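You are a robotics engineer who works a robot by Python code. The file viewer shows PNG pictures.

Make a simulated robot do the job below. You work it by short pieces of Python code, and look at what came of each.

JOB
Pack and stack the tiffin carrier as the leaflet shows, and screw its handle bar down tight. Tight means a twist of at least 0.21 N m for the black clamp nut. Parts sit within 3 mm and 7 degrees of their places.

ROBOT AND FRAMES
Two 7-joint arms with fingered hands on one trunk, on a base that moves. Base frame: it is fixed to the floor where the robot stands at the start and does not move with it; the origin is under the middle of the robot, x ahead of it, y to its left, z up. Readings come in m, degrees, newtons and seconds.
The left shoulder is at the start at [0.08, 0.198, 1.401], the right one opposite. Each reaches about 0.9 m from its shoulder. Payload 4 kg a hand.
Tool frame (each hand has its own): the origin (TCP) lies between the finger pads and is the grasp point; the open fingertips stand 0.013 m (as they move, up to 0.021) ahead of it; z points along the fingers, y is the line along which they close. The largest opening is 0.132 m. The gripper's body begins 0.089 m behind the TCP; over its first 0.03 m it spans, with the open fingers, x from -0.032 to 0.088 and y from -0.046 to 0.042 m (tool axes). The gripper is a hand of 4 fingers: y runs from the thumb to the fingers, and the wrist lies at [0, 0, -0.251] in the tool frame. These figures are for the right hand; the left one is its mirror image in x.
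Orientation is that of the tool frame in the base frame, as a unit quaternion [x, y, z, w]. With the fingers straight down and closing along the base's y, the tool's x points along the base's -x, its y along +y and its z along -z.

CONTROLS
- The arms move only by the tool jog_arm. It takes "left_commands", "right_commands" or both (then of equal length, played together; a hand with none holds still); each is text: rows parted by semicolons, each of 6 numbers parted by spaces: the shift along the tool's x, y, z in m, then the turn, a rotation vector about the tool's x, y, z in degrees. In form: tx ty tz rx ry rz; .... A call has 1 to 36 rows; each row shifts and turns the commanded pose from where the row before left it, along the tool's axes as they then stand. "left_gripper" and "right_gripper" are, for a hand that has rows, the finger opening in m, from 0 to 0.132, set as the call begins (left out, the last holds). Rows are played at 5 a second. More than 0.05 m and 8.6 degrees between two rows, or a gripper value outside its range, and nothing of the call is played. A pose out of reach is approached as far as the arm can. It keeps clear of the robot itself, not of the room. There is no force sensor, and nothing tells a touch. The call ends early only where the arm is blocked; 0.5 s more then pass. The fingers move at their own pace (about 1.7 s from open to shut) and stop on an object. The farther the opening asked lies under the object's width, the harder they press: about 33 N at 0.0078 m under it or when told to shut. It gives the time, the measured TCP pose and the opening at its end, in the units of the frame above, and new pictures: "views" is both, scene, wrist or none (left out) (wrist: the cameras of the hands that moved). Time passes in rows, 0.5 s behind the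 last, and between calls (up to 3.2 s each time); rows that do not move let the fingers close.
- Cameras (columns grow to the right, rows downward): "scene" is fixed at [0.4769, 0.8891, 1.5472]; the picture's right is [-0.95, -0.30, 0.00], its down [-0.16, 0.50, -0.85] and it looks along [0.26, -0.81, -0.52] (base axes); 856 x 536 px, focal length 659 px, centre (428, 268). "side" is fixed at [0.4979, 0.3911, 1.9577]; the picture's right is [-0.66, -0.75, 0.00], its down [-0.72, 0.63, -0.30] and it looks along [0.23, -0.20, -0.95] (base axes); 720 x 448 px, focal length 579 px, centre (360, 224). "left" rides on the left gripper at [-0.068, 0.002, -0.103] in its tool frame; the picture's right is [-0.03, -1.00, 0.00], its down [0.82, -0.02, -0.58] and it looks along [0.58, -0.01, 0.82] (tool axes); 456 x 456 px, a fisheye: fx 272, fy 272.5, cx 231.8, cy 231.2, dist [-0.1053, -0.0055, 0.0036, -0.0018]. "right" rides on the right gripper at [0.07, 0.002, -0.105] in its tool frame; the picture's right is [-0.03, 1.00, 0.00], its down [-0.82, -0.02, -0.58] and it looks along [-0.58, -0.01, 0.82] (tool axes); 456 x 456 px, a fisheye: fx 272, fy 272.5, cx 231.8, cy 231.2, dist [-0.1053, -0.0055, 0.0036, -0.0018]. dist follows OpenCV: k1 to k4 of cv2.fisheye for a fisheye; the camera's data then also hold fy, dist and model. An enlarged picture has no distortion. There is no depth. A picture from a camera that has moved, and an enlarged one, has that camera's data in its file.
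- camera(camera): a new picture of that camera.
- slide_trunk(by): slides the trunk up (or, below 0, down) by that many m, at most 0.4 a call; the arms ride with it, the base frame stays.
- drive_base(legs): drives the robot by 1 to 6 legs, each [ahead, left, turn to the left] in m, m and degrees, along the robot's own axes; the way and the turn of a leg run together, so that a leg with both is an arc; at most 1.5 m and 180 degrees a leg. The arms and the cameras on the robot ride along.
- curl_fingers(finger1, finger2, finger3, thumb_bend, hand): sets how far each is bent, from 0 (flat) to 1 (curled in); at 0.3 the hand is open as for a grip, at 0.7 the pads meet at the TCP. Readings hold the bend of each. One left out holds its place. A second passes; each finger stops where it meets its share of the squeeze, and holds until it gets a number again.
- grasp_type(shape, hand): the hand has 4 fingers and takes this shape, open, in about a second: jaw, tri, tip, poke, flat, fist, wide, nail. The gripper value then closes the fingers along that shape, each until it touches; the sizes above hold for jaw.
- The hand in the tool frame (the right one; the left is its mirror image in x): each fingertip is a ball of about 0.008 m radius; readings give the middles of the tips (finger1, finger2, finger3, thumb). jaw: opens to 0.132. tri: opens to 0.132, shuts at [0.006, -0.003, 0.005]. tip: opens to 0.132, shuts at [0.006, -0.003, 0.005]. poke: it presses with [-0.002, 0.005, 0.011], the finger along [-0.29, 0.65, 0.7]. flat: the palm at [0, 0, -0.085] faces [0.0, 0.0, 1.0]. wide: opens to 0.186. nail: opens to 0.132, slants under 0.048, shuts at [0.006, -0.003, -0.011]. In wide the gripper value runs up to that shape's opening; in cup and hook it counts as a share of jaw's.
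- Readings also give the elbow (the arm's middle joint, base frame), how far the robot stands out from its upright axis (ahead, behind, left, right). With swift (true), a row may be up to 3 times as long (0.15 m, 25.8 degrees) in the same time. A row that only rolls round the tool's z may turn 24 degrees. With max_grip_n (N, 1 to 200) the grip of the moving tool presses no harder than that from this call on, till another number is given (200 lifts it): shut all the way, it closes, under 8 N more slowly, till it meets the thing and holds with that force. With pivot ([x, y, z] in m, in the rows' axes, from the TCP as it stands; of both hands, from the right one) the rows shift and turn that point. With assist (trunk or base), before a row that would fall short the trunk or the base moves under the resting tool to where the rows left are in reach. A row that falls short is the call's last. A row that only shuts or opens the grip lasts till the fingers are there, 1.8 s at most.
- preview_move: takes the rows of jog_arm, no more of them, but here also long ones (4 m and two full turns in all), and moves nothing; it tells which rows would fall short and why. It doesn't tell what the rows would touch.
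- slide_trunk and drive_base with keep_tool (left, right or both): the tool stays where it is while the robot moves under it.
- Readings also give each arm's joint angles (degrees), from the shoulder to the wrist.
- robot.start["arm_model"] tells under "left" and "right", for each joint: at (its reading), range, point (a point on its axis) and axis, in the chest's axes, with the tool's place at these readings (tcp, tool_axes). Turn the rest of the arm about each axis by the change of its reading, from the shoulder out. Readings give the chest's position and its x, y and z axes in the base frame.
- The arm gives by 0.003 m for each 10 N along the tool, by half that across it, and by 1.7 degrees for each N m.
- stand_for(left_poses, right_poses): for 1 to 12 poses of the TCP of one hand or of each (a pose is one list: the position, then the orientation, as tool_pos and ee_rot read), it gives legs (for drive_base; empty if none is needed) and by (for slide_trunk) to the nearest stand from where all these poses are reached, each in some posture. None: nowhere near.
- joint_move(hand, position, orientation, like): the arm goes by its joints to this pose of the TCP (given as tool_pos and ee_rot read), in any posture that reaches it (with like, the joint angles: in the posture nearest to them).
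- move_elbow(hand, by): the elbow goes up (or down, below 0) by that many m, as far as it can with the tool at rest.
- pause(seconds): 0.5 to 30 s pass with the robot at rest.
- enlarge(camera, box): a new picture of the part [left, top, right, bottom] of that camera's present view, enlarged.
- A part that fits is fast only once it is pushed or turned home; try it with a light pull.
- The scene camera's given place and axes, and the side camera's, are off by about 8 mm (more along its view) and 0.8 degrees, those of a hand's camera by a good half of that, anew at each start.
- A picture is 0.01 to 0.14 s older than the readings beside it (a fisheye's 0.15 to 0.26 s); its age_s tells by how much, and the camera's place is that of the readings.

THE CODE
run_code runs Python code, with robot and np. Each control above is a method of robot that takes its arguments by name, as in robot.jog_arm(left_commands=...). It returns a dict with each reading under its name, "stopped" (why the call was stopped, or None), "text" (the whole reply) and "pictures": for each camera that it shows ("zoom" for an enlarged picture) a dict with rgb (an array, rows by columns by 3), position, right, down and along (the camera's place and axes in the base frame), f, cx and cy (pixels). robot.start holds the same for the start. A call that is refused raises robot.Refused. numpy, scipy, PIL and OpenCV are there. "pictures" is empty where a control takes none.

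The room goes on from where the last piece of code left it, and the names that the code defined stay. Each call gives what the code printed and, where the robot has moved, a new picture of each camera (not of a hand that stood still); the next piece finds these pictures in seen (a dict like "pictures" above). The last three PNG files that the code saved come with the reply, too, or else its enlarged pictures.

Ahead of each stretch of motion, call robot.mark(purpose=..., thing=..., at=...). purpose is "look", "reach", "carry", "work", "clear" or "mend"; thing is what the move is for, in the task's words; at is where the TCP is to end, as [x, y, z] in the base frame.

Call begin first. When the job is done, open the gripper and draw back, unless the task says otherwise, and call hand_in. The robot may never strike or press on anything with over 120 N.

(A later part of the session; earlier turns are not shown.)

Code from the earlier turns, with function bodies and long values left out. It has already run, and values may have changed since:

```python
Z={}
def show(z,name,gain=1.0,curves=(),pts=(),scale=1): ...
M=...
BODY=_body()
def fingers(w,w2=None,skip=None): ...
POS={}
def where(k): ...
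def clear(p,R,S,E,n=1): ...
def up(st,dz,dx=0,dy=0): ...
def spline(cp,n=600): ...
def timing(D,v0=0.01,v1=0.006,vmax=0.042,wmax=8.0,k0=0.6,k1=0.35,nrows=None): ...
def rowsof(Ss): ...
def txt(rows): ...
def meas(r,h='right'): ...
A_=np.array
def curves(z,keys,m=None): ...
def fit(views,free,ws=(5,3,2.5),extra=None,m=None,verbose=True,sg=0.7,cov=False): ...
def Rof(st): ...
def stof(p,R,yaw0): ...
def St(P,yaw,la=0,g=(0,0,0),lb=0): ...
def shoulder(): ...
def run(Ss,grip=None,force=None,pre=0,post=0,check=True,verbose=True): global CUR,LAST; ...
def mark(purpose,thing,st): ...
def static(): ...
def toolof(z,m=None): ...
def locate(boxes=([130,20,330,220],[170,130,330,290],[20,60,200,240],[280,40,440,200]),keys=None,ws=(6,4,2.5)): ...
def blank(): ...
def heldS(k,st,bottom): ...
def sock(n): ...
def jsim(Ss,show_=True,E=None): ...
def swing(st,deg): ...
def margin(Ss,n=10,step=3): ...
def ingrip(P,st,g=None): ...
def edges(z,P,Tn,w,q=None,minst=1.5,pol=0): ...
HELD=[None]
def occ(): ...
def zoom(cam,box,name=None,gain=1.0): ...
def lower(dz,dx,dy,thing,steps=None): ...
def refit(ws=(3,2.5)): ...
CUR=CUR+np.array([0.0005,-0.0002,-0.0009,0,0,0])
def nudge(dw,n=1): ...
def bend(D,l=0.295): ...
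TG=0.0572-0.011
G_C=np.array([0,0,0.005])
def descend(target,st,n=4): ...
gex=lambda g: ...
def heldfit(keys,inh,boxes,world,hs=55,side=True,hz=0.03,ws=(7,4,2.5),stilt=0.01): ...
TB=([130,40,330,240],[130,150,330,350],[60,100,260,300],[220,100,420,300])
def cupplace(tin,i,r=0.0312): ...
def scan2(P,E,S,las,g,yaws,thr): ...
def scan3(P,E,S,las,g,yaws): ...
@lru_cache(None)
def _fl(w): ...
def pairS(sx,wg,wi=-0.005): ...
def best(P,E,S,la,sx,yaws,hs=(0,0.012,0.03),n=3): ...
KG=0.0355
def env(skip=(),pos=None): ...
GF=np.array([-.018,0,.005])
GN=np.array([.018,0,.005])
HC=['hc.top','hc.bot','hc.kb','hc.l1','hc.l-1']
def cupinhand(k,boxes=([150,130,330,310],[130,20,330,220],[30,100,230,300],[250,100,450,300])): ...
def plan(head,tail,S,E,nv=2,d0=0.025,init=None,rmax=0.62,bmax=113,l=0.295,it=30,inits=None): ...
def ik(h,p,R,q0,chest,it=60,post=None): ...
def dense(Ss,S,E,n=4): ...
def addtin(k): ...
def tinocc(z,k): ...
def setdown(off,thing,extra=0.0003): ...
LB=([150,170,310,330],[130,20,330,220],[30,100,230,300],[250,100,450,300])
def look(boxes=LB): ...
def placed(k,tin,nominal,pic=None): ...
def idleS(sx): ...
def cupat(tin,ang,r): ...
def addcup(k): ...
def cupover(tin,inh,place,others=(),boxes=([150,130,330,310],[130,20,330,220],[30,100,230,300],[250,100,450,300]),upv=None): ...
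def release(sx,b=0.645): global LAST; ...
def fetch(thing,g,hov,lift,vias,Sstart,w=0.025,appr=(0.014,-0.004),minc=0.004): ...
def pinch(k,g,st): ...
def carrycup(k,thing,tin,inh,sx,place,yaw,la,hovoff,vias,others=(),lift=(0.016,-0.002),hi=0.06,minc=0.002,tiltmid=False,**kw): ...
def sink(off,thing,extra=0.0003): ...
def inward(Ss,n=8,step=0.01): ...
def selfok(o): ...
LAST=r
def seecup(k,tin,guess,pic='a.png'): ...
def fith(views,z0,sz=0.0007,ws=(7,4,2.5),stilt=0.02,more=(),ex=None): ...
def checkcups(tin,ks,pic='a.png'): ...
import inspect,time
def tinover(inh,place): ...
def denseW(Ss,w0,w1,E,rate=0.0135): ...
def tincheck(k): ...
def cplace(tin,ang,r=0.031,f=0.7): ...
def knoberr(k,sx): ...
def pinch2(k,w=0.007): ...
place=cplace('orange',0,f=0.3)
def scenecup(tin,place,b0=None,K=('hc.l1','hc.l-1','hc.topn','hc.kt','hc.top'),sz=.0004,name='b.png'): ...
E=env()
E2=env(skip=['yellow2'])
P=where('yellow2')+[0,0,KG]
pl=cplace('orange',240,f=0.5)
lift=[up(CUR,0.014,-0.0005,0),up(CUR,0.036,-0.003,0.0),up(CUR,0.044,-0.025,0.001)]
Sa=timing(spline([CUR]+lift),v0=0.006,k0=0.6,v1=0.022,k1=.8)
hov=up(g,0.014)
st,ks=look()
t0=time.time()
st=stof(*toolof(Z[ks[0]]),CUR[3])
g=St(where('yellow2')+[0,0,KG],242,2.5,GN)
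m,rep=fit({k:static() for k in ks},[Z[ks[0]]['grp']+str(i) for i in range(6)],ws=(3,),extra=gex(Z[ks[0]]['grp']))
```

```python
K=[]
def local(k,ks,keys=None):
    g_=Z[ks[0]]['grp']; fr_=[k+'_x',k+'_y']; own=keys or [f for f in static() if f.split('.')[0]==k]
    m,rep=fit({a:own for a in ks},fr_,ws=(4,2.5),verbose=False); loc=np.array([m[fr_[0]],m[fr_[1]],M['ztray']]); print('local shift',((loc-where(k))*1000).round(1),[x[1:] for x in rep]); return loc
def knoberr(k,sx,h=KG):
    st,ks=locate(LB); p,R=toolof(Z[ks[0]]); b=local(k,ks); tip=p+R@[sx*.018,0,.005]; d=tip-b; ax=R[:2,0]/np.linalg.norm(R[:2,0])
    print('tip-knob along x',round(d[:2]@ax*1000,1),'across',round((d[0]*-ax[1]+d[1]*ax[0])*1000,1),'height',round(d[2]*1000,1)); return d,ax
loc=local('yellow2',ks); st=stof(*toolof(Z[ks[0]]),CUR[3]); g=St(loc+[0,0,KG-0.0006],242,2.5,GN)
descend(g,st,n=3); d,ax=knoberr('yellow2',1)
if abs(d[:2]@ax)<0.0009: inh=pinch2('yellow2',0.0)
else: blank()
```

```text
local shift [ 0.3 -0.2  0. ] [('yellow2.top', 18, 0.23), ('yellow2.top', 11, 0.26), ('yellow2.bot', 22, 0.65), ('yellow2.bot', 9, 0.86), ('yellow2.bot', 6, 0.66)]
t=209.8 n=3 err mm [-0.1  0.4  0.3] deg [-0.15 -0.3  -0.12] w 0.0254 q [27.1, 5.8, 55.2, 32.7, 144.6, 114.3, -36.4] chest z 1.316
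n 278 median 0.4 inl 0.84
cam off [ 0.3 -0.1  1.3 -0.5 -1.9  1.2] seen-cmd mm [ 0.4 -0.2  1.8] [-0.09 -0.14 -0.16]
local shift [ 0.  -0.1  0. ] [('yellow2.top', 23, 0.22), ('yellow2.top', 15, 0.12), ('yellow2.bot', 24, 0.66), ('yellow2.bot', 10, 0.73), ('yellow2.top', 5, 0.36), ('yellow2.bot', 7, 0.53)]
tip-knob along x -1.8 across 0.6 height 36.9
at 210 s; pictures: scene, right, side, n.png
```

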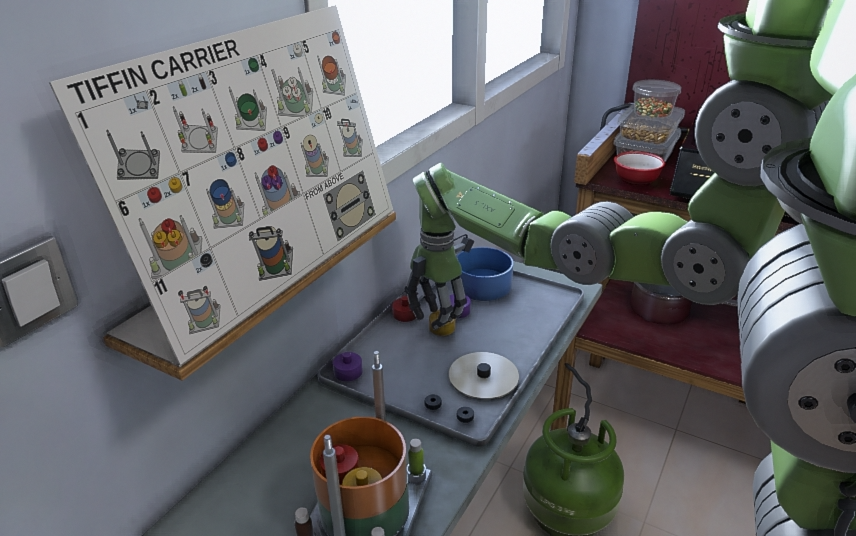

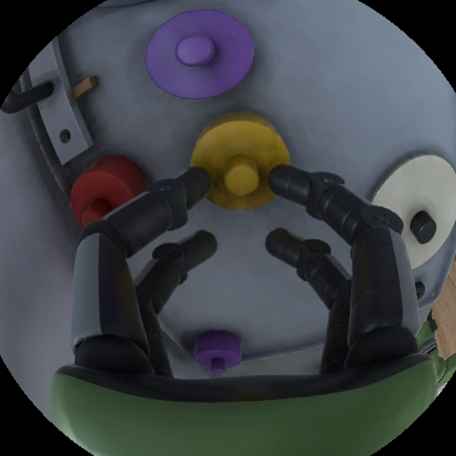

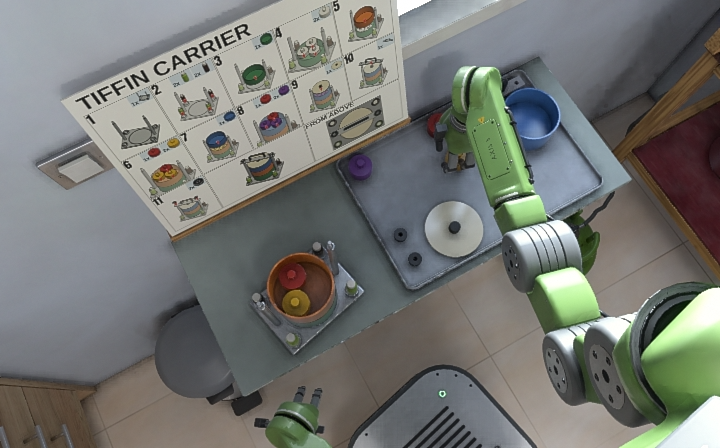

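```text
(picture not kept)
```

```python
nudge([-d[0]*.85,-d[1]*.85,-0.0006]); d,ax=knoberr('yellow2',1)
if abs(d[:2]@ax)<0.0009: inh=pinch2('yellow2',0.0)
else: blank()
```

```text
t=210.5 n=1 err mm [0.6 0.4 1. ] deg [-0.15 -0.2  -0.18] w 0.0254 q [27.3, 5.6, 55.2, 32.8, 144.6, 114.2, -36.5] chest z 1.316
n 276 median 0.56 inl 0.77
cam off [-0.2 -0.8  0.2 -0.7  0.4  2.1] seen-cmd mm [ 0.7  0.4 -0.4] [-0.02 -0.2  -0.14]
local shift [ 0.2 -0.2  0. ] [('yellow2.top', 25, 0.17), ('yellow2.top', 17, 0.24), ('yellow2.bot', 24, 0.67), ('yellow2.top', 5, 0.24), ('yellow2.bot', 10, 0.67), ('yellow2.bot', 7, 0.42)]
tip-knob along x -1.0 across -0.1 height 34.2
at 210 s; pictures: scene, side, n.png
```

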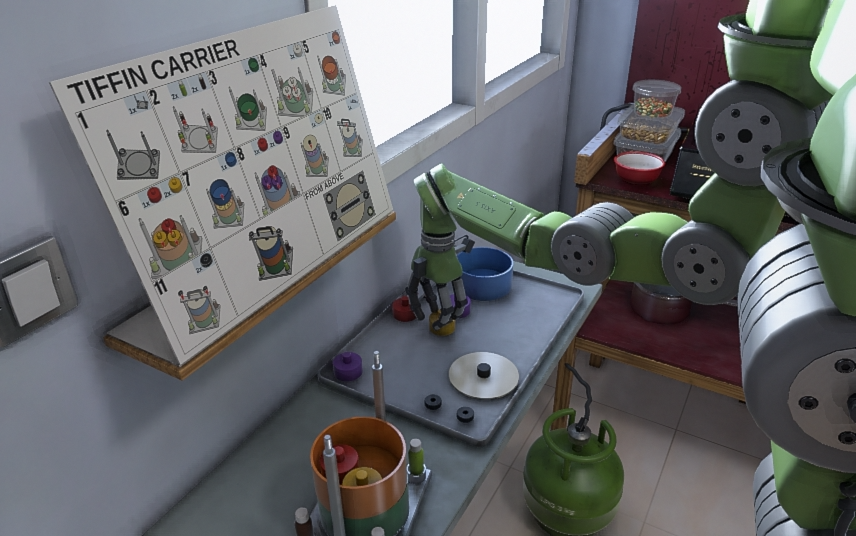

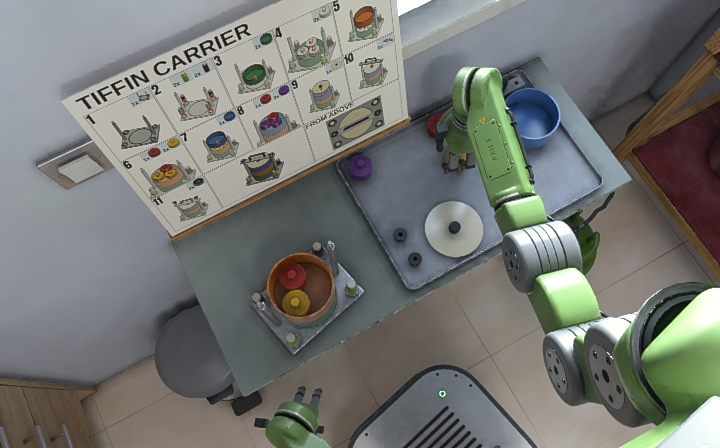

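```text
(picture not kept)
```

```python
inh=pinch2('yellow2',0.0)
```

```text
t=211.8 n=1 err mm [0.5 0.6 1. ] deg [-0.15 -0.3  -0.12] w 0.0064 q [27.2, 5.6, 55.2, 32.8, 144.6, 114.2, -36.5] chest z 1.316
[[0.0182, 0.0141, 0.0049], [-0.0176, 0.0072, 0.0053], [-0.0179, -0.0046, 0.0053], [0.0177, -0.013, 0.0052]]
n 116 median 0.46 inl 0.84
moved [-0.7  0.1 -0.5] knob in tool [19.   0.7  4.2]
at 212 s; pictures: scene, right, side, a.png
```

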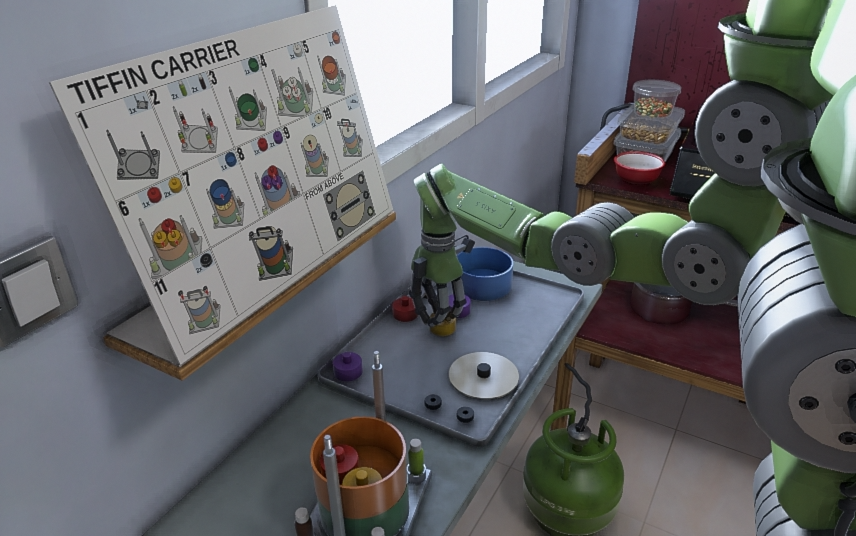

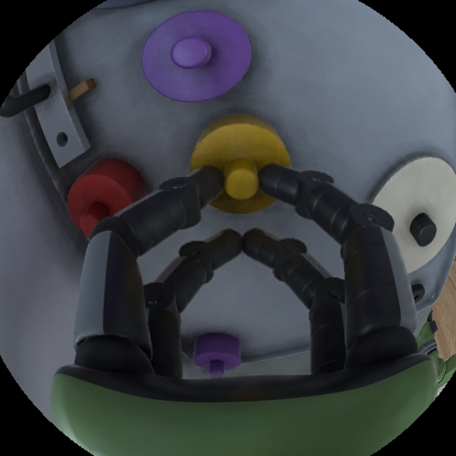

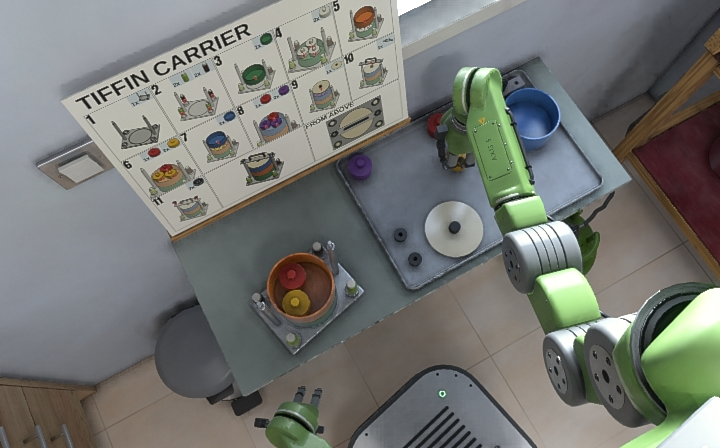

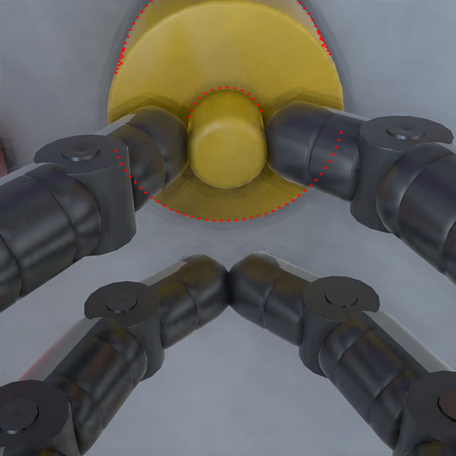

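```python
HELD[0]=True; E=env(skip=['yellow2']); place=cplace('orange',240,f=0.7); upv=Rof(CUR).T@[0,0,1.]; print(place,CUR.round(3))
for la in(1.5,2.5,4):
  for y in (238,240,242,244):
    tg=St(place+[0,0,.018],y,la,inh+upv*.018); print(la,y,clear(tg[:3],Rof(tg),np.vstack([BODY,pairS(1,.011,-.002)]),E,3),clear(tg[:3],Rof(tg),np.vstack([BODY,pairS(1,.022,-.002)]),E,1))
HS=heldS('yellow2',CUR,CUR[:3]+Rof(CUR)@inh); S=np.vstack([BODY,pairS(1,.012,-.002),HS])
tg=St(place+[0,0,.018],241,2.5,inh+upv*.018); hov=up(tg,0.028,0.0003,0.0003); top=up(tg,0.068,0.002,0.005)
cp=[CUR,up(CUR,0.02,-0.003,0.002),A_([.735,.02,.89,242,3,0]),A_([.675,.17,.925,241,4,-2]),A_([.645,.30,.965,241,4,-3]),A_([.70,.335,.972,241,3,-1]),top,(top+hov)/2,hov]
Ss=timing(spline(cp),v0=0.007,k0=0.4,k1=.22,vmax=0.036); m_=dense(Ss,S,E); o=jsim(Ss); ok=selfok(o); print(ok); blank()
```

```text
[0.7355 0.3146 0.858 ] [  0.778  -0.082   0.828 242.      2.5     0.   ]
1.5 238 [(-1.1, 'red1'), (1.5, 'yellow1'), (3.7, 'orange')] (-0.0010873182258257525, 'red1')
1.5 240 [(-0.8, 'red1'), (1.2, 'yellow1'), (4.4, 'orange')] (-0.0007786783042493355, 'red1')
1.5 242 [(-0.3, 'red1'), (0.8, 'yellow1'), (5.1, 'orange')] (-0.000327694846658658, 'red1')
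1.5 244 [(0.3, 'red1'), (0.5, 'yellow1'), (4.4, 'orange')] (0.0002593957391529584, 'red1')
2.5 238 [(-0.4, 'red1'), (2.2, 'yellow1'), (3.3, 'orange')] (-0.000363573353975773, 'red1')
2.5 240 [(-0.1, 'red1'), (1.8, 'yellow1'), (4.0, 'orange')] (-9.151381942179224e-05, 'red1')
2.5 242 [(0.3, 'red1'), (1.5, 'yellow1'), (4.7, 'orange')] (0.0003157508980527468, 'red1')
2.5 244 [(0.9, 'red1'), (1.2, 'yellow1'), (4.0, 'orange')] (0.0008534626822173895, 'red1')
4 238 [(0.7, 'red1'), (2.7, 'orange'), (3.2, 'yellow1')] (-0.00030954580791062343, 'orange')
4 240 [(1.0, 'red1'), (2.8, 'yellow1'), (3.4, 'orange')] (0.0004755536052575126, 'orange')
4 242 [(1.3, 'red1'), (2.5, 'yellow1'), (4.1, 'orange')] (0.001203548022265537, 'orange')
4 244 [(1.8, 'red1'), (2.3, 'yellow1'), (3.4, 'orange')] (0.0004344467629004631, 'orange')
-0tabl 7tabl 16tabl 26tabl 33ledg 26leaf 26leaf 42ledg 63ledg 73nut2 78rodR 57rodR 41rodR 38rodR 30oran 21oran 20rodR 18rodR 16oran 8oran 4oran 3oran 2oran
q end [-25.  -7.  71.  45. 130. 137.   3.] max J5,J6 145.0 147.0 J7 -38.0 3.0 err 0.2 side 181.0 forearm 56 leaflet
trunk: [[-0.011, 0.185]]
False
at 212 s; pictures: n.png
```

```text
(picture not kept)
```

```python
tg=St(place+[0,0,.018],242.5,4,inh+upv*.018); hov=up(tg,0.029,0.0003,0.0015); top=up(tg,0.068,0.002,0.005)
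cp=[CUR,up(CUR,0.02,-0.003,0.002),A_([.74,.02,.89,242,3,0]),A_([.695,.16,.925,242,4,-2]),A_([.645,.295,.965,242,4,-3]),A_([.70,.335,.972,242,4,-1]),top,(top+hov)/2,hov]
Ss=timing(spline(cp),v0=0.007,k0=0.4,k1=.22,vmax=0.036); m_=dense(Ss,S,E); o=jsim(Ss); ok=selfok(o); print(ok)
if ok and m_[2:-4].min()>0.012:
    mark('carry','yellow cup',tg); run(Ss); off,off2=cupover('orange',inh,place,['yellow1','red1'],upv=upv); print(LAST['right_fingertips']); show(Z['d'],'c.png',1.3,curves(Z['d'],HC))
else: blank()
```

```text
-0tabl 7tabl 16tabl 26tabl 31ledg 21leaf 21leaf 35ledg 54ledg 70ledg 72rodR 51rodR 35rodR 33rodR 30oran 21oran 20rodR 18rodR 16oran 9oran 5oran 4oran 3oran
q end [-25.  -8.  72.  47. 131. 136.   2.] max J5,J6 145.0 146.0 J7 -38.0 2.0 err 0.2 side 182.0 forearm 53 leaflet
True
t=217.5 n=23 err mm [ 1.3  0.4 -1.3] deg [ 0.08 -0.05 -0.12] w 0.0066 q [-24.6, -7.2, 68.2, 51.1, 128.7, 139.7, -0.5] chest z 1.3132
n 443 median 0.42 inl 0.79
by hand pose [ 1.7  1.8 28.6]
n 106 median 0.62 inl 0.66
by sight [ 1.7  1.7 29. ]
[[0.0182, 0.0141, 0.0049], [-0.018, 0.0063, 0.0032], [-0.017, -0.0043, 0.0036], [0.0175, -0.0117, 0.0052]]
at 218 s; pictures: scene, right, side, a.png, b.png, c.png
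```

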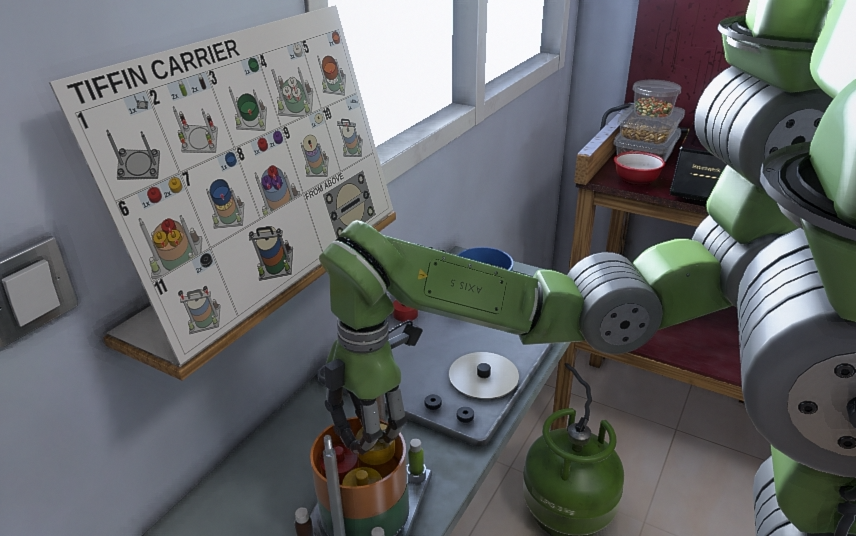

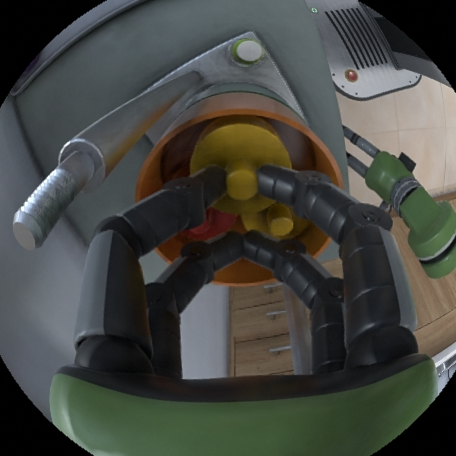

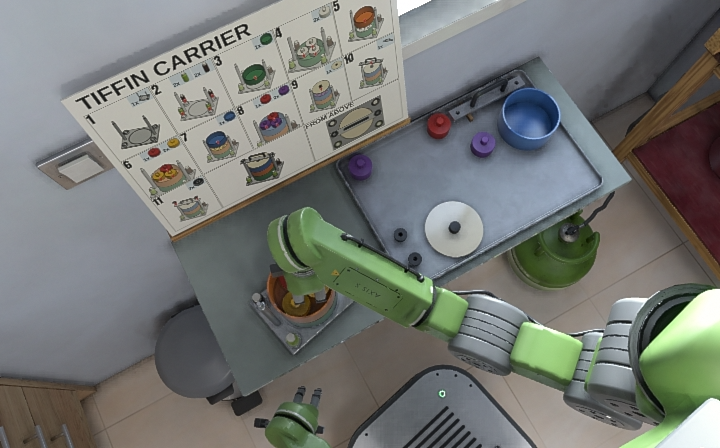

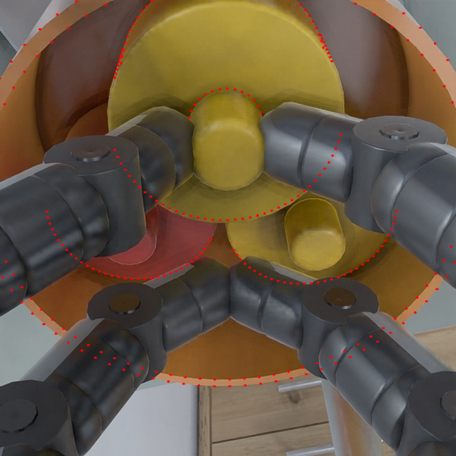

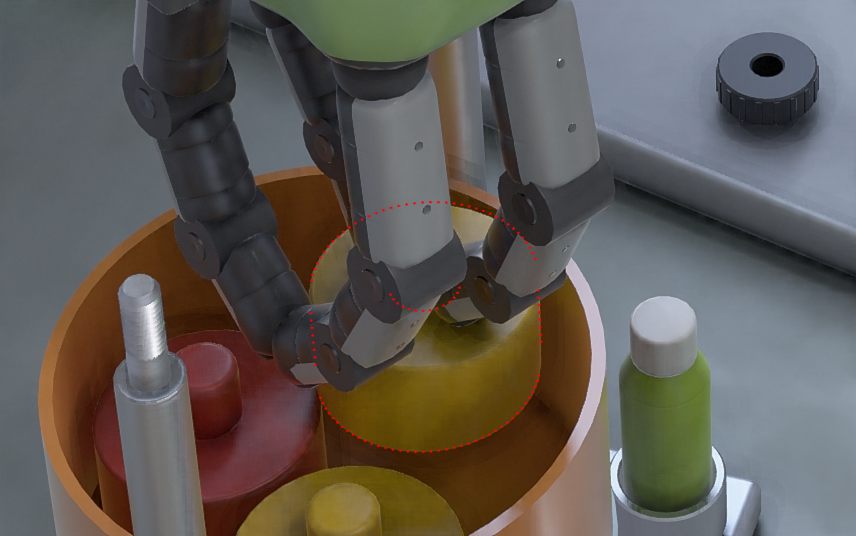

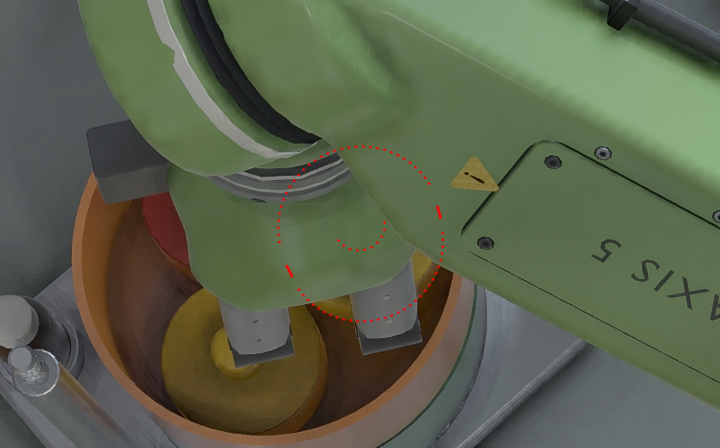

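```python
sink(np.array([1.8,1.5,28.6])/1000,'yellow cup',extra=0.0003); print(LAST['right_fingertips'])
off,off2=cupover('orange',inh,place,['yellow1','red1'])
o_=scenecup('orange',place,np.r_[M['hx'],M['hy'],place[2]],K=('hc.l1','hc.l-1','hc.topn','hc.top','hc.bot'))
```

```text
t=219.0 n=6 err mm [-0.1 -1.  -0.4] deg [ 0.08 -0.05 -0.12] w 0.0066 q [-24.5, -7.8, 63.5, 53.8, 132.1, 134.9, 2.6] chest z 1.3132
[[0.0182, 0.0141, 0.0049], [-0.018, 0.0063, 0.0032], [-0.017, -0.0043, 0.0036], [0.0175, -0.0117, 0.0052]]
n 321 median 0.29 inl 0.82
by hand pose [-0.4  0.2  0.7]
n 41 median 0.7 inl 0.83
by sight [-0.7  0.2  1.4]
n 35 median 0.96 inl 0.51
[('s', 'hc.topn', 19, 0.96), ('s', 'hc.top', 8, 0.87), ('s', 'hc.bot', 8, 1.3)]
scene [-0.1 -0.7  0.1]
at 219 s; pictures: scene, right, side, a.png, b.png
```

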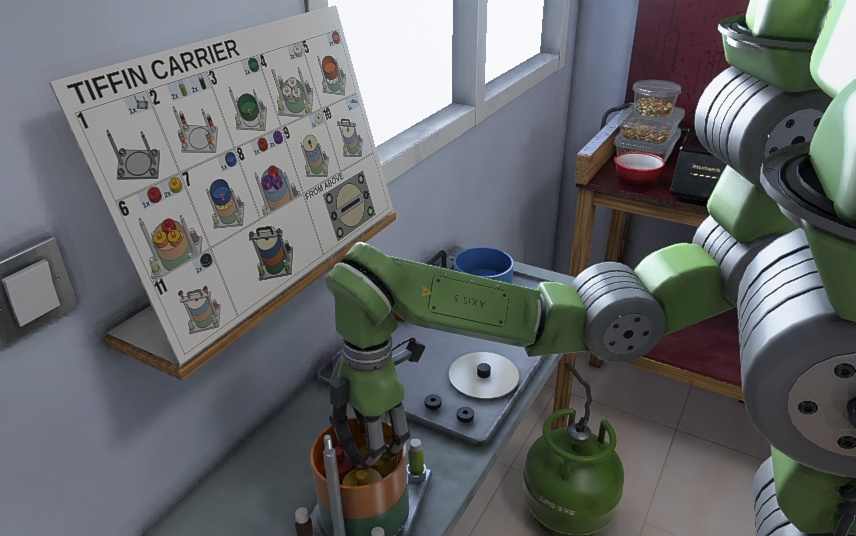

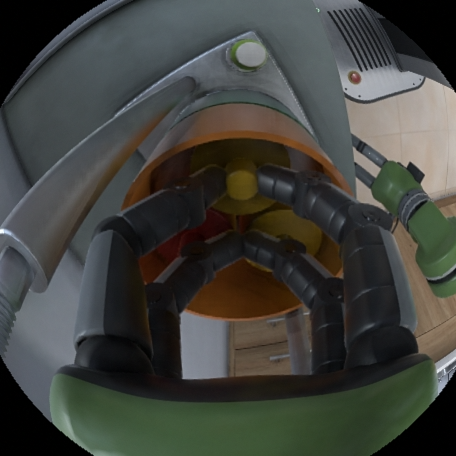

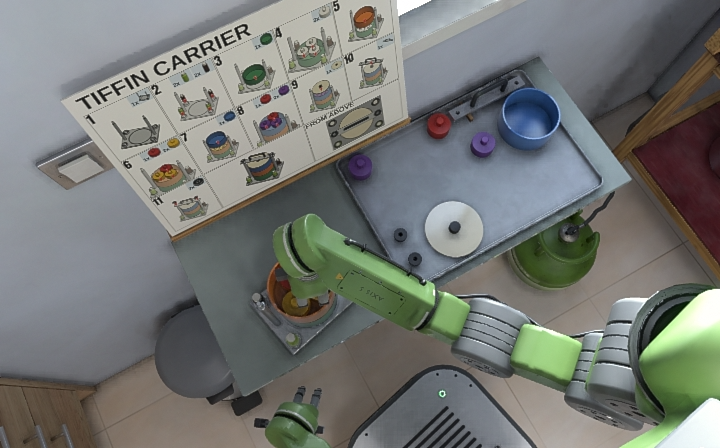

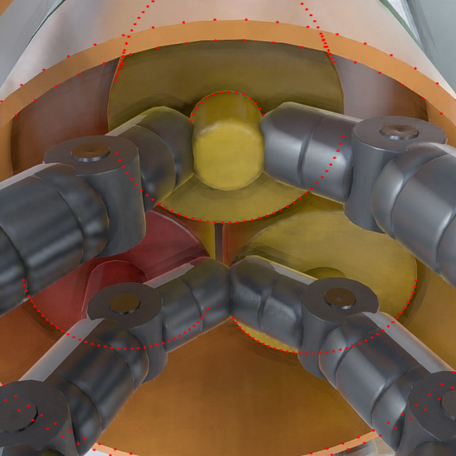

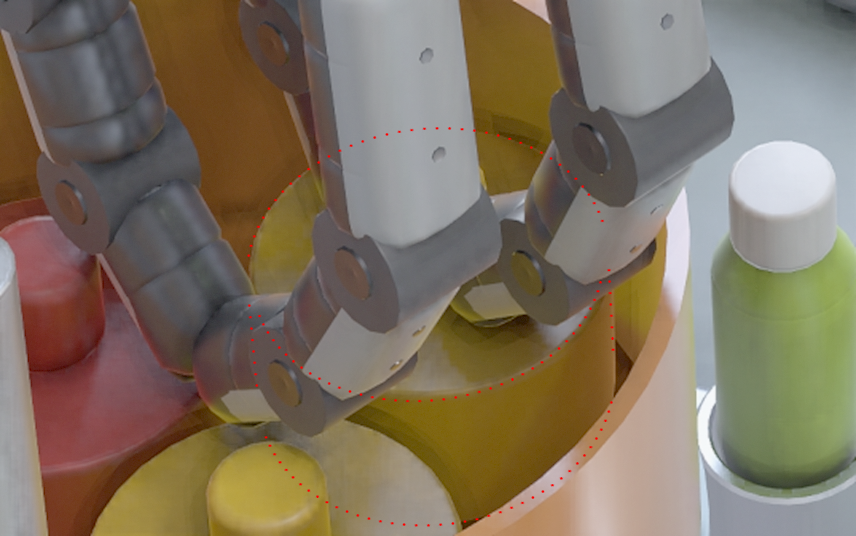

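```python
POS['yellow2']=place+[-0.0003,-0.0002,0]
mark('clear','yellow cup',up(CUR,0.06)); release(1,0.637); HELD[0]=False
POS_b=np.array([.7497,.3413,0.907])
tests={'blue pick':St(where('blue')+[0,0,TG],210,0,G_C),'blue pick 235':St(where('blue')+[0,0,TG],235,0,G_C),'red2':St(where('red2')+[0,0,KG],181,3,GF),'purple1':St(where('purple1')+[0,0,KG],348,-27,GN),'purple2':St(where('purple2')+[0,0,KG],242,2,GN),
 'tin pass':A_([.615,.29,.98,240,0,0]),'cup pass':A_([.66,.30,1.02,185,5,0]),'cup pass2':A_([.66,.30,1.02,241,3,-3]),'purple1 place':St(POS_b+[-.0155,-.027,.007+KG],241,-27,GN),'purple1 pass':A_([.66,.30,1.02,260,-27,0]),'lid pass':A_([.63,.30,1.01,240,0,0]),'nut':A_([.751,.263,1.04,240,0,0])}
for dz in(0,0.05,0.08,0.115):
    ch=np.array(LAST['chest position'])+[0,0,dz]; out=[]
    for k,s_ in tests.items():
        q=np.array([0,0,55,55,130,130,np.clip(235-s_[3],-150,150)],float); q,e,_=ik('right',s_[:3],Rof(s_),q,ch,80); W=s_[:3]-0.251*Rof(s_)[:,2]-(shoulder()+[0,0,dz])
        out.append(f"{k}: e{e*1000:.0f} r{np.linalg.norm(W):.3f} J4 {q[3]:.0f} J5 {q[4]:.0f} J6 {q[5]:.0f}")
    print(dz,' | '.join(out))
print(robot.start['arm_model']['right']); blank()
```

```text
[[0.018, 0.0189, 0.0053], [-0.018, 0.0063, 0.0032], [-0.017, -0.0043, 0.0036], [0.0184, -0.0202, 0.0051]] None
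0 blue pick: e0 r0.605 J4 26 J5 145 J6 108 | blue pick 235: e0 r0.605 J4 26 J5 145 J6 108 | red2: e0 r0.594 J4 32 J5 147 J6 107 | purple1: e0 r0.504 J4 65 J5 151 J6 87 | purple2: e0 r0.561 J4 37 J5 143 J6 117 | tin pass: e7 r0.330 J4 68 J5 105 J6 164 | cup pass: e17 r0.347 J4 62 J5 103 J6 164 | cup pass2: e20 r0.349 J4 61 J5 104 J6 164 | purple1 place: e0 r0.568 J4 9 J5 93 J6 162 | purple1 pass: e71 r0.448 J4 2 J5 82 J6 164 | lid pass: e44 r0.342 J4 63 J5 104 J6 164 | nut: e4 r0.435 J4 30 J5 106 J6 164
0.05 blue pick: e0 r0.625 J4 22 J5 151 J6 97 | blue pick 235: e0 r0.625 J4 22 J5 151 J6 97 | red2: e0 r0.615 J4 28 J5 152 J6 96 | purple1: e0 r0.532 J4 61 J5 154 J6 77 | purple2: e0 r0.583 J4 35 J5 148 J6 106 | tin pass: e0 r0.346 J4 75 J5 113 J6 156 | cup pass: e0 r0.356 J4 69 J5 110 J6 156 | cup pass2: e0 r0.358 J4 68 J5 111 J6 157 | purple1 place: e0 r0.583 J4 18 J5 101 J6 154 | purple1 pass: e27 r0.459 J4 11 J5 85 J6 164 | lid pass: e0 r0.353 J4 66 J5 108 J6 161 | nut: e0 r0.440 J4 43 J5 110 J6 159
0.08 blue pick: e0 r0.639 J4 19 J5 154 J6 88 | blue pick 235: e0 r0.639 J4 19 J5 154 J6 88 | red2: e0 r0.629 J4 25 J5 156 J6 88 | purple1: e0 r0.551 J4 57 J5 156 J6 71 | purple2: e0 r0.598 J4 33 J5 151 J6 100 | tin pass: e0 r0.359 J4 78 J5 119 J6 149 | cup pass: e0 r0.365 J4 73 J5 116 J6 150 | cup pass2: e0 r0.367 J4 72 J5 116 J6 151 | purple1 place: e0 r0.593 J4 22 J5 107 J6 148 | purple1 pass: e0 r0.468 J4 16 J5 89 J6 161 | lid pass: e0 r0.363 J4 71 J5 113 J6 155 | nut: e0 r0.446 J4 48 J5 115 J6 154
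0.115 blue pick: e9 r0.656 J4 26 J5 156 J6 83 | blue pick 235: e9 r0.656 J4 26 J5 156 J6 83 | red2: e1 r0.648 J4 18 J5 162 J6 71 | purple1: e0 r0.574 J4 52 J5 158 J6 63 | purple2: e0 r0.617 J4 29 J5 155 J6 91 | tin pass: e0 r0.376 J4 80 J5 125 J6 141 | cup pass: e0 r0.379 J4 76 J5 122 J6 143 | cup pass2: e0 r0.380 J4 75 J5 122 J6 144 | purple1 place: e0 r0.607 J4 24 J5 114 J6 139 | purple1 pass: e0 r0.480 J4 27 J5 90 J6 160 | lid pass: e0 r0.377 J4 74 J5 120 J6 148 | nut: e0 r0.455 J4 53 J5 120 J6 148
{'at': [-20.18, -43.96, 90.88, 71.15, 105.83, 163.86, 36.0], 'range': [[-107.0, 107.0], [-66.0, 124.0], [-26.0, 95.0], [2.0, 147.0], [-164.0, 164.0], [-164.0, 164.0], [-172.0, 172.0]], 'point': [[0.0787, -0.1978, 0.1002], [0.0788, -0.1978, 0.0002], [-0.0305, -0.2379, -0.1208], [0.1078, -0.1871, -0.2091], [0.2045, -0.1516, -0.1949], [0.3763, -0.0884, -0.0971], [0.3764, -0.0884, -0.1671]], 'axis': [[0.0009, 0.0002, -1.0], [0.3449, -0.9386, 0.0001], [0.3449, -0.9386, 0.0001], [0.3449, -0.9386, 0.0001], [0.8279, 0.3043, 0.4711], [0.7011, 0.5091, -0.4993], [0.0011, 0.0003, -1.0]], 'slides': [False, False, False, False, False, False, False], 'tcp': [0.3766, -0.0884, -0.3485], 'tool_axes': [[-1.0, 0.0, -0.0011], [0.0, 1.0, 0.0003], [0.0011, 0.0003, -1.0]]}
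at 220 s; pictures: scene, right, side, n.png
```

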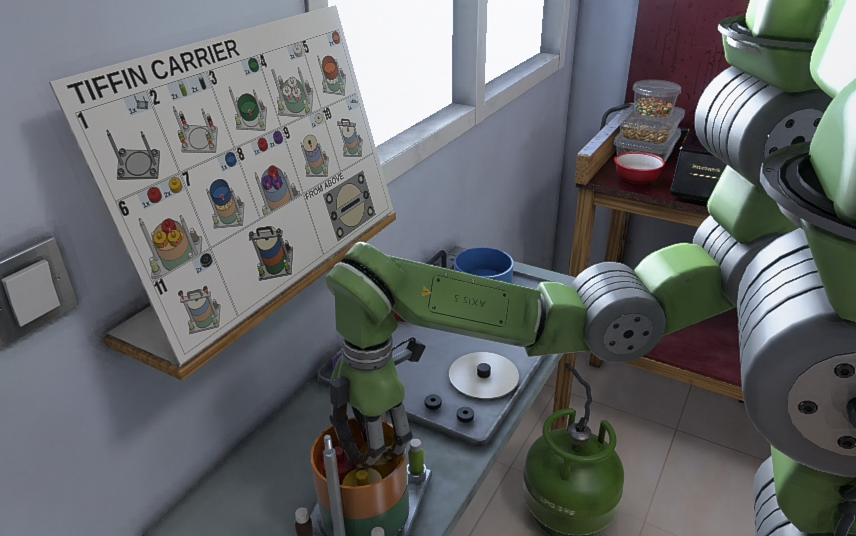

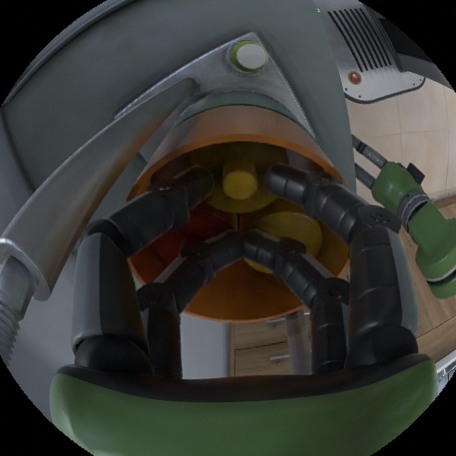

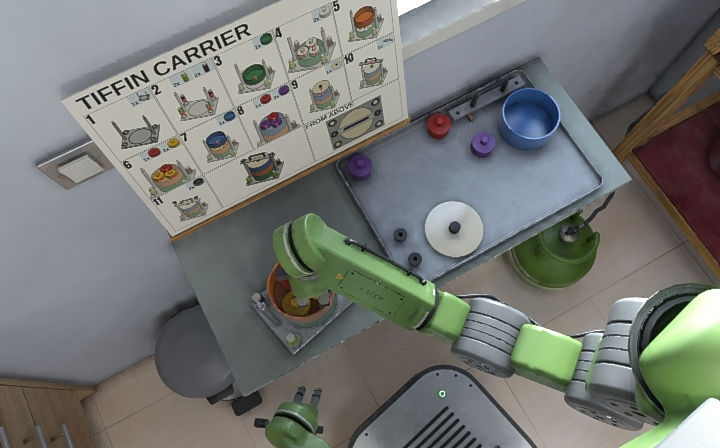

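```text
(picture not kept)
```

```python
E=env(); m_=dense(np.array([up(CUR,h) for h in np.arange(0,0.061,0.01)]),np.vstack([BODY,pairS(1,.023,-.003)]),E)
def trunk(dz):
    global CUR,LAST
    r=robot.slide_trunk(by=dz); LAST=r; CUR=up(CUR,dz); e=stof(*meas(r),CUR[3])-CUR; print(r['time'],r['stopped'],(e[:3]*1000).round(1),e[3:].round(2),r['chest position'],r['right_joint angles'],r['trunk travel left (down, up)'])
trunk(0.06)
checkcups('orange',[('yellow1',120),('red1',0),('yellow2',240)],'b.png')
E2=env(skip=['blue'])
for y in range(190,260,10):
    s_=St(where('blue')+[0,0,TG],y,0,G_C); print(y,clear(s_[:3],Rof(s_),np.vstack([BODY,fingers(.129)]),E2,3))
pb=POS['orange']+[0,0,.056]
for y in range(230,275,5):
    s_=St(pb+[0,0,TG],y,0,G_C); print('place',y,clear(s_[:3],Rof(s_),np.vstack([BODY,fingers(.129)]),{k:v for k,v in E2.items() if k!='orange'},3))
```

```text
-1oran 5oran 10rodR 15rodR 17rodR 18rodR
221.7 None [ 1.   0.8 -0.5] [ 0.08 -0.05 -0.12] [0.2576, 0.3291, 1.3727] [-24.5, -7.8, 63.8, 53.5, 132.2, 134.8, 2.8] [-0.782, 0.058]
yellow1 off mm [1.5 1.1] 1.9 [(15, 0.19), (13, 0.11), (40, 0.14)]
red1 off mm [-0.3 -0.9] 1.0 [(5, 0.65), (39, 0.33)]
yellow2 off mm [ 0.2 -1.4] 1.4 [(7, 0.41), (24, 0.18)]
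190 [(18.6, 'purple2'), (37.6, 'bar'), (38.2, 'table')]
200 [(24.0, 'purple2'), (29.6, 'bar'), (38.2, 'table')]
210 [(24.5, 'bar'), (32.8, 'purple2'), (38.2, 'table')]
220 [(20.9, 'bar'), (38.2, 'table'), (43.7, 'purple2')]
230 [(10.1, 'bar'), (38.2, 'table'), (48.3, 'wall')]
240 [(4.3, 'bar'), (38.2, 'table'), (46.3, 'wall')]
250 [(4.6, 'bar'), (38.2, 'table'), (46.6, 'wall')]
place 230 [(25.3, 'rodL'), (27.6, 'rodR'), (58.7, 'yellow1')]
place 235 [(30.4, 'rodL'), (32.7, 'rodR'), (59.1, 'yellow1')]
place 240 [(35.2, 'rodL'), (37.5, 'rodR'), (59.7, 'yellow1')]
place 245 [(39.9, 'rodL'), (42.1, 'rodR'), (59.7, 'red1')]
place 250 [(44.4, 'rodL'), (46.6, 'rodR'), (59.4, 'red1')]
place 255 [(48.6, 'rodL'), (50.8, 'rodR'), (59.3, 'red1')]
place 260 [(52.6, 'rodL'), (53.3, 'rodR'), (59.5, 'red1')]
place 265 [(53.3, 'rodR'), (56.4, 'rodL'), (59.8, 'red1')]
place 270 [(53.3, 'rodR'), (58.2, 'rodL'), (59.9, 'red1')]
at 222 s; pictures: scene, right, left, side, b.png
```

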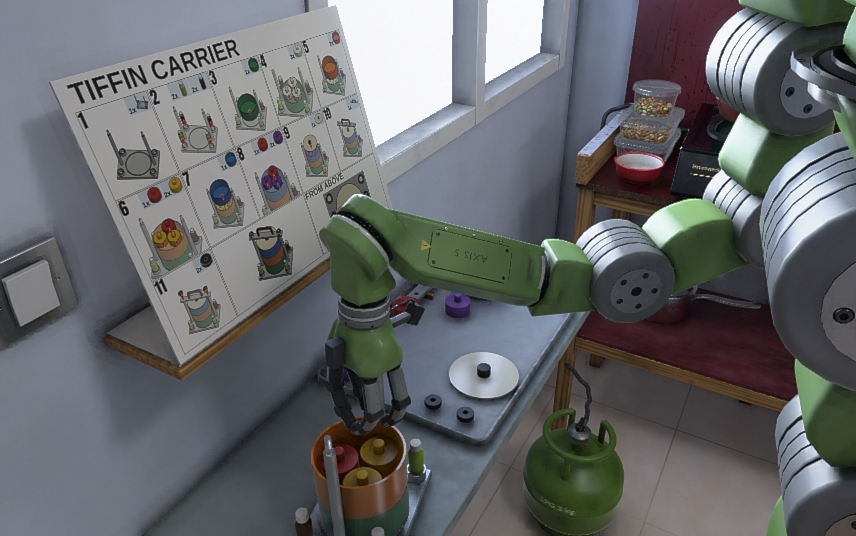

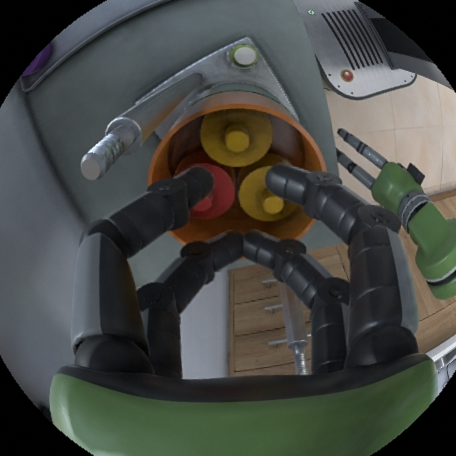

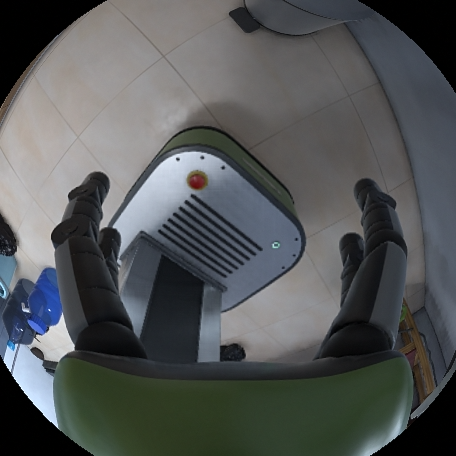

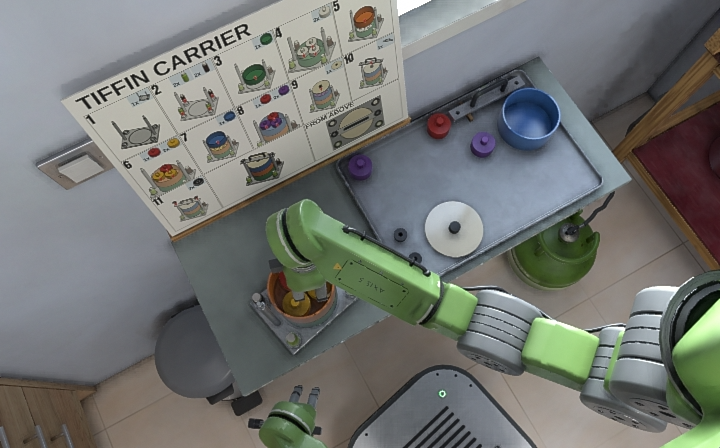

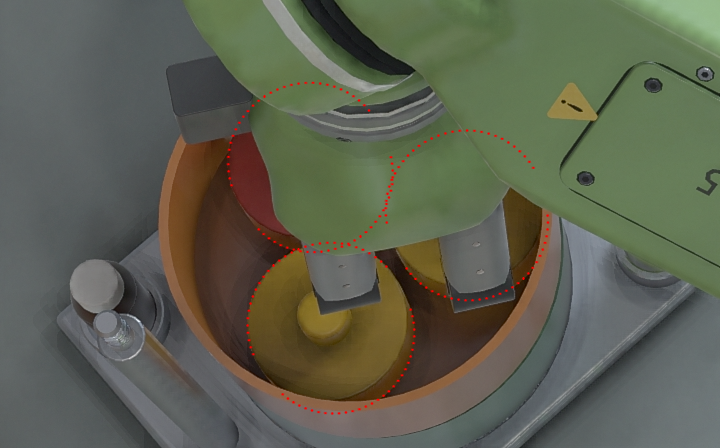

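```python
HELD[0]=False; E=env(); gT=St(where('blue')+[0,0,TG],214,0,G_C); hov=up(gT,0.026); print(CUR.round(3))
cp=[CUR,up(CUR,0.0,-0.03,0.002),A_([.655,.285,.95,238,3,0]),A_([.67,.13,.925,228,0,0]),A_([.71,-.10,.90,218,0,0]),up(hov,0.02,-0.002,0.02),hov]
Sb=timing(spline(cp),v0=0.012,v1=0.007,vmax=0.042); m2=denseW(Sb,.02,.129,E,rate=0.02); o=jsim(np.vstack([Sb,[gT]])); ok=selfok(o); print(ok)
t=robot.preview_move(right_commands=txt(rowsof(np.vstack([Sb,[gT]]))))['text']; print(t[:200])
if ok and m2.min()>0.01 and 'short' not in t:
    mark('reach','blue tin',gT); run(Sb,grip=0.129); tincheck('orange'); checkcups('orange',[('yellow1',120),('red1',0),('yellow2',240)],'b.png'); st,ks=look(TB); show(Z[ks[0]],'a.png',1.3,curves(Z[ks[0]],static()))
else: blank()
```

```text
[  0.743   0.33    0.959 242.5     4.      0.   ]
12rodR 7rodR 6rodR 11rodR 25rodR 61rodR 81rodR 84ledg 72ledg 65leaf 61leaf 68purp 53blue 37blue 33blue 29blue 23blue 18blue 13blue 12blue
q end [ 46.  41.  17.  21. 152.  94. -18.] max J5,J6 152.0 139.0 J7 -24.0 3.0 err 0.0 side 174.0 forearm 97 leaflet
trunk: [[-0.015, 0.187]]
False
every row is in reach
right fingertips at the last pose, as now bent (base frame): [[0.704, -0.266, 0.834], [0.741, -0.256, 0.835], [0.747, -0.265, 0.835], [0.726, -0.298, 0.834]]
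at 222 s; pictures: scene, side, n.png
```

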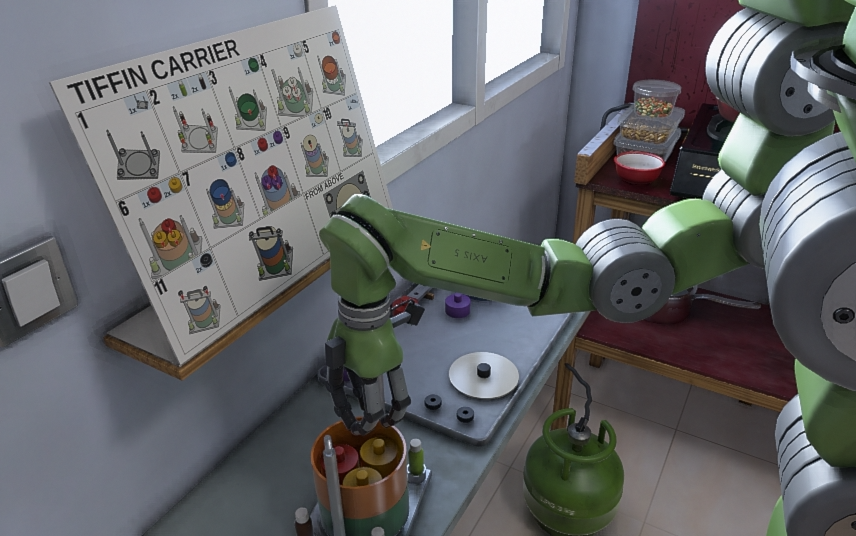

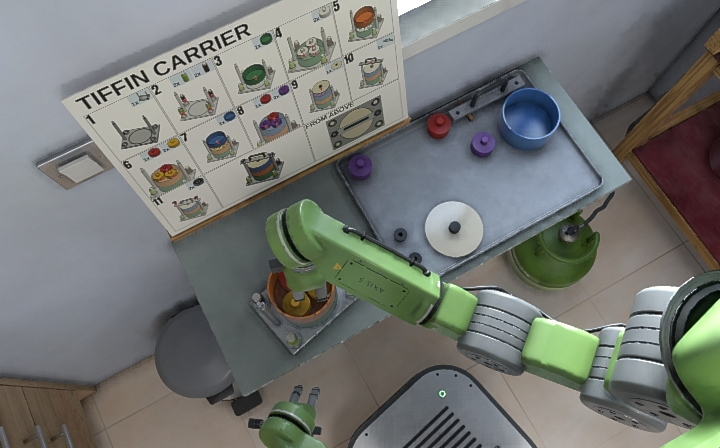

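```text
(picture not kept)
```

```python
cp=[CUR,up(CUR,0.0,-0.025,0.01),A_([.655,.33,.95,240,0,0]),A_([.66,.22,.935,235,-3,0]),A_([.715,.08,.915,226,-3,0]),A_([.725,-.12,.90,217,0,0]),up(hov,0.02,-0.002,0.02),hov]
Sb=timing(spline(cp),v0=0.014,v1=0.007,vmax=0.042); m2=denseW(Sb,.02,.129,E,rate=0.02); o=jsim(np.vstack([Sb,[gT]])); ok=selfok(o); print(ok)
t=robot.preview_move(right_commands=txt(rowsof(np.vstack([Sb,[gT]]))))['text']; print(t[:200])
if ok and m2.min()>0.01 and 'short' not in t:
    mark('reach','blue tin',gT); run(Sb,grip=0.129); tincheck('orange'); checkcups('orange',[('yellow1',120),('red1',0),('yellow2',240)],'b.png'); st,ks=look(TB); show(Z[ks[0]],'a.png',1.3,curves(Z[ks[0]],static()))
else: blank()
```

```text
17rodR 17rodR 24rodR 18rodR 17rodR 41rodR 58rodR 64ledg 47ledg 35ledg 32leaf 37leaf 60purp 39blue 35blue 30blue 24blue 18blue 14blue 12blue
q end [ 46.  41.  17.  21. 152.  94. -18.] max J5,J6 152.0 142.0 J7 -23.0 5.0 err 0.0 side 182.0 forearm 66 leaflet
True
every row is in reach
right fingertips at the last pose, as now bent (base frame): [[0.704, -0.266, 0.835], [0.741, -0.256, 0.836], [0.747, -0.265, 0.836], [0.726, -0.298, 0.835]]
t=226.2 n=20 err mm [-0.8 -1.8  0.5] deg [-0.06 -0.08  0.14] w 0.1282 q [46.0, 35.8, 23.7, 24.8, 148.5, 101.8, -21.4] chest z 1.3754
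n 313 median 0.16 inl 1.0
orange [0.7503 0.3418 0.851 ] vs frame centre [0.5 0.5]
yellow1 off mm [1.5 1.1] 1.9 [(31, 0.15), (13, 0.23), (40, 0.17)]
red1 off mm [-0.3 -0.9] 0.9 [(31, 0.87), (27, 0.37), (39, 0.32)]
yellow2 off mm [ 0.2 -1.5] 1.5 [(28, 0.15), (19, 0.31), (25, 0.08)]
n 549 median 0.19 inl 0.89
cam off [-0.8 -0.4 -0.7  0.8  1.3 -0.1] seen-cmd mm [-0.8 -0.6  0.3] [-0.13  0.06  0.33]
at 226 s; pictures: scene, right, side, b.png, a.png
```

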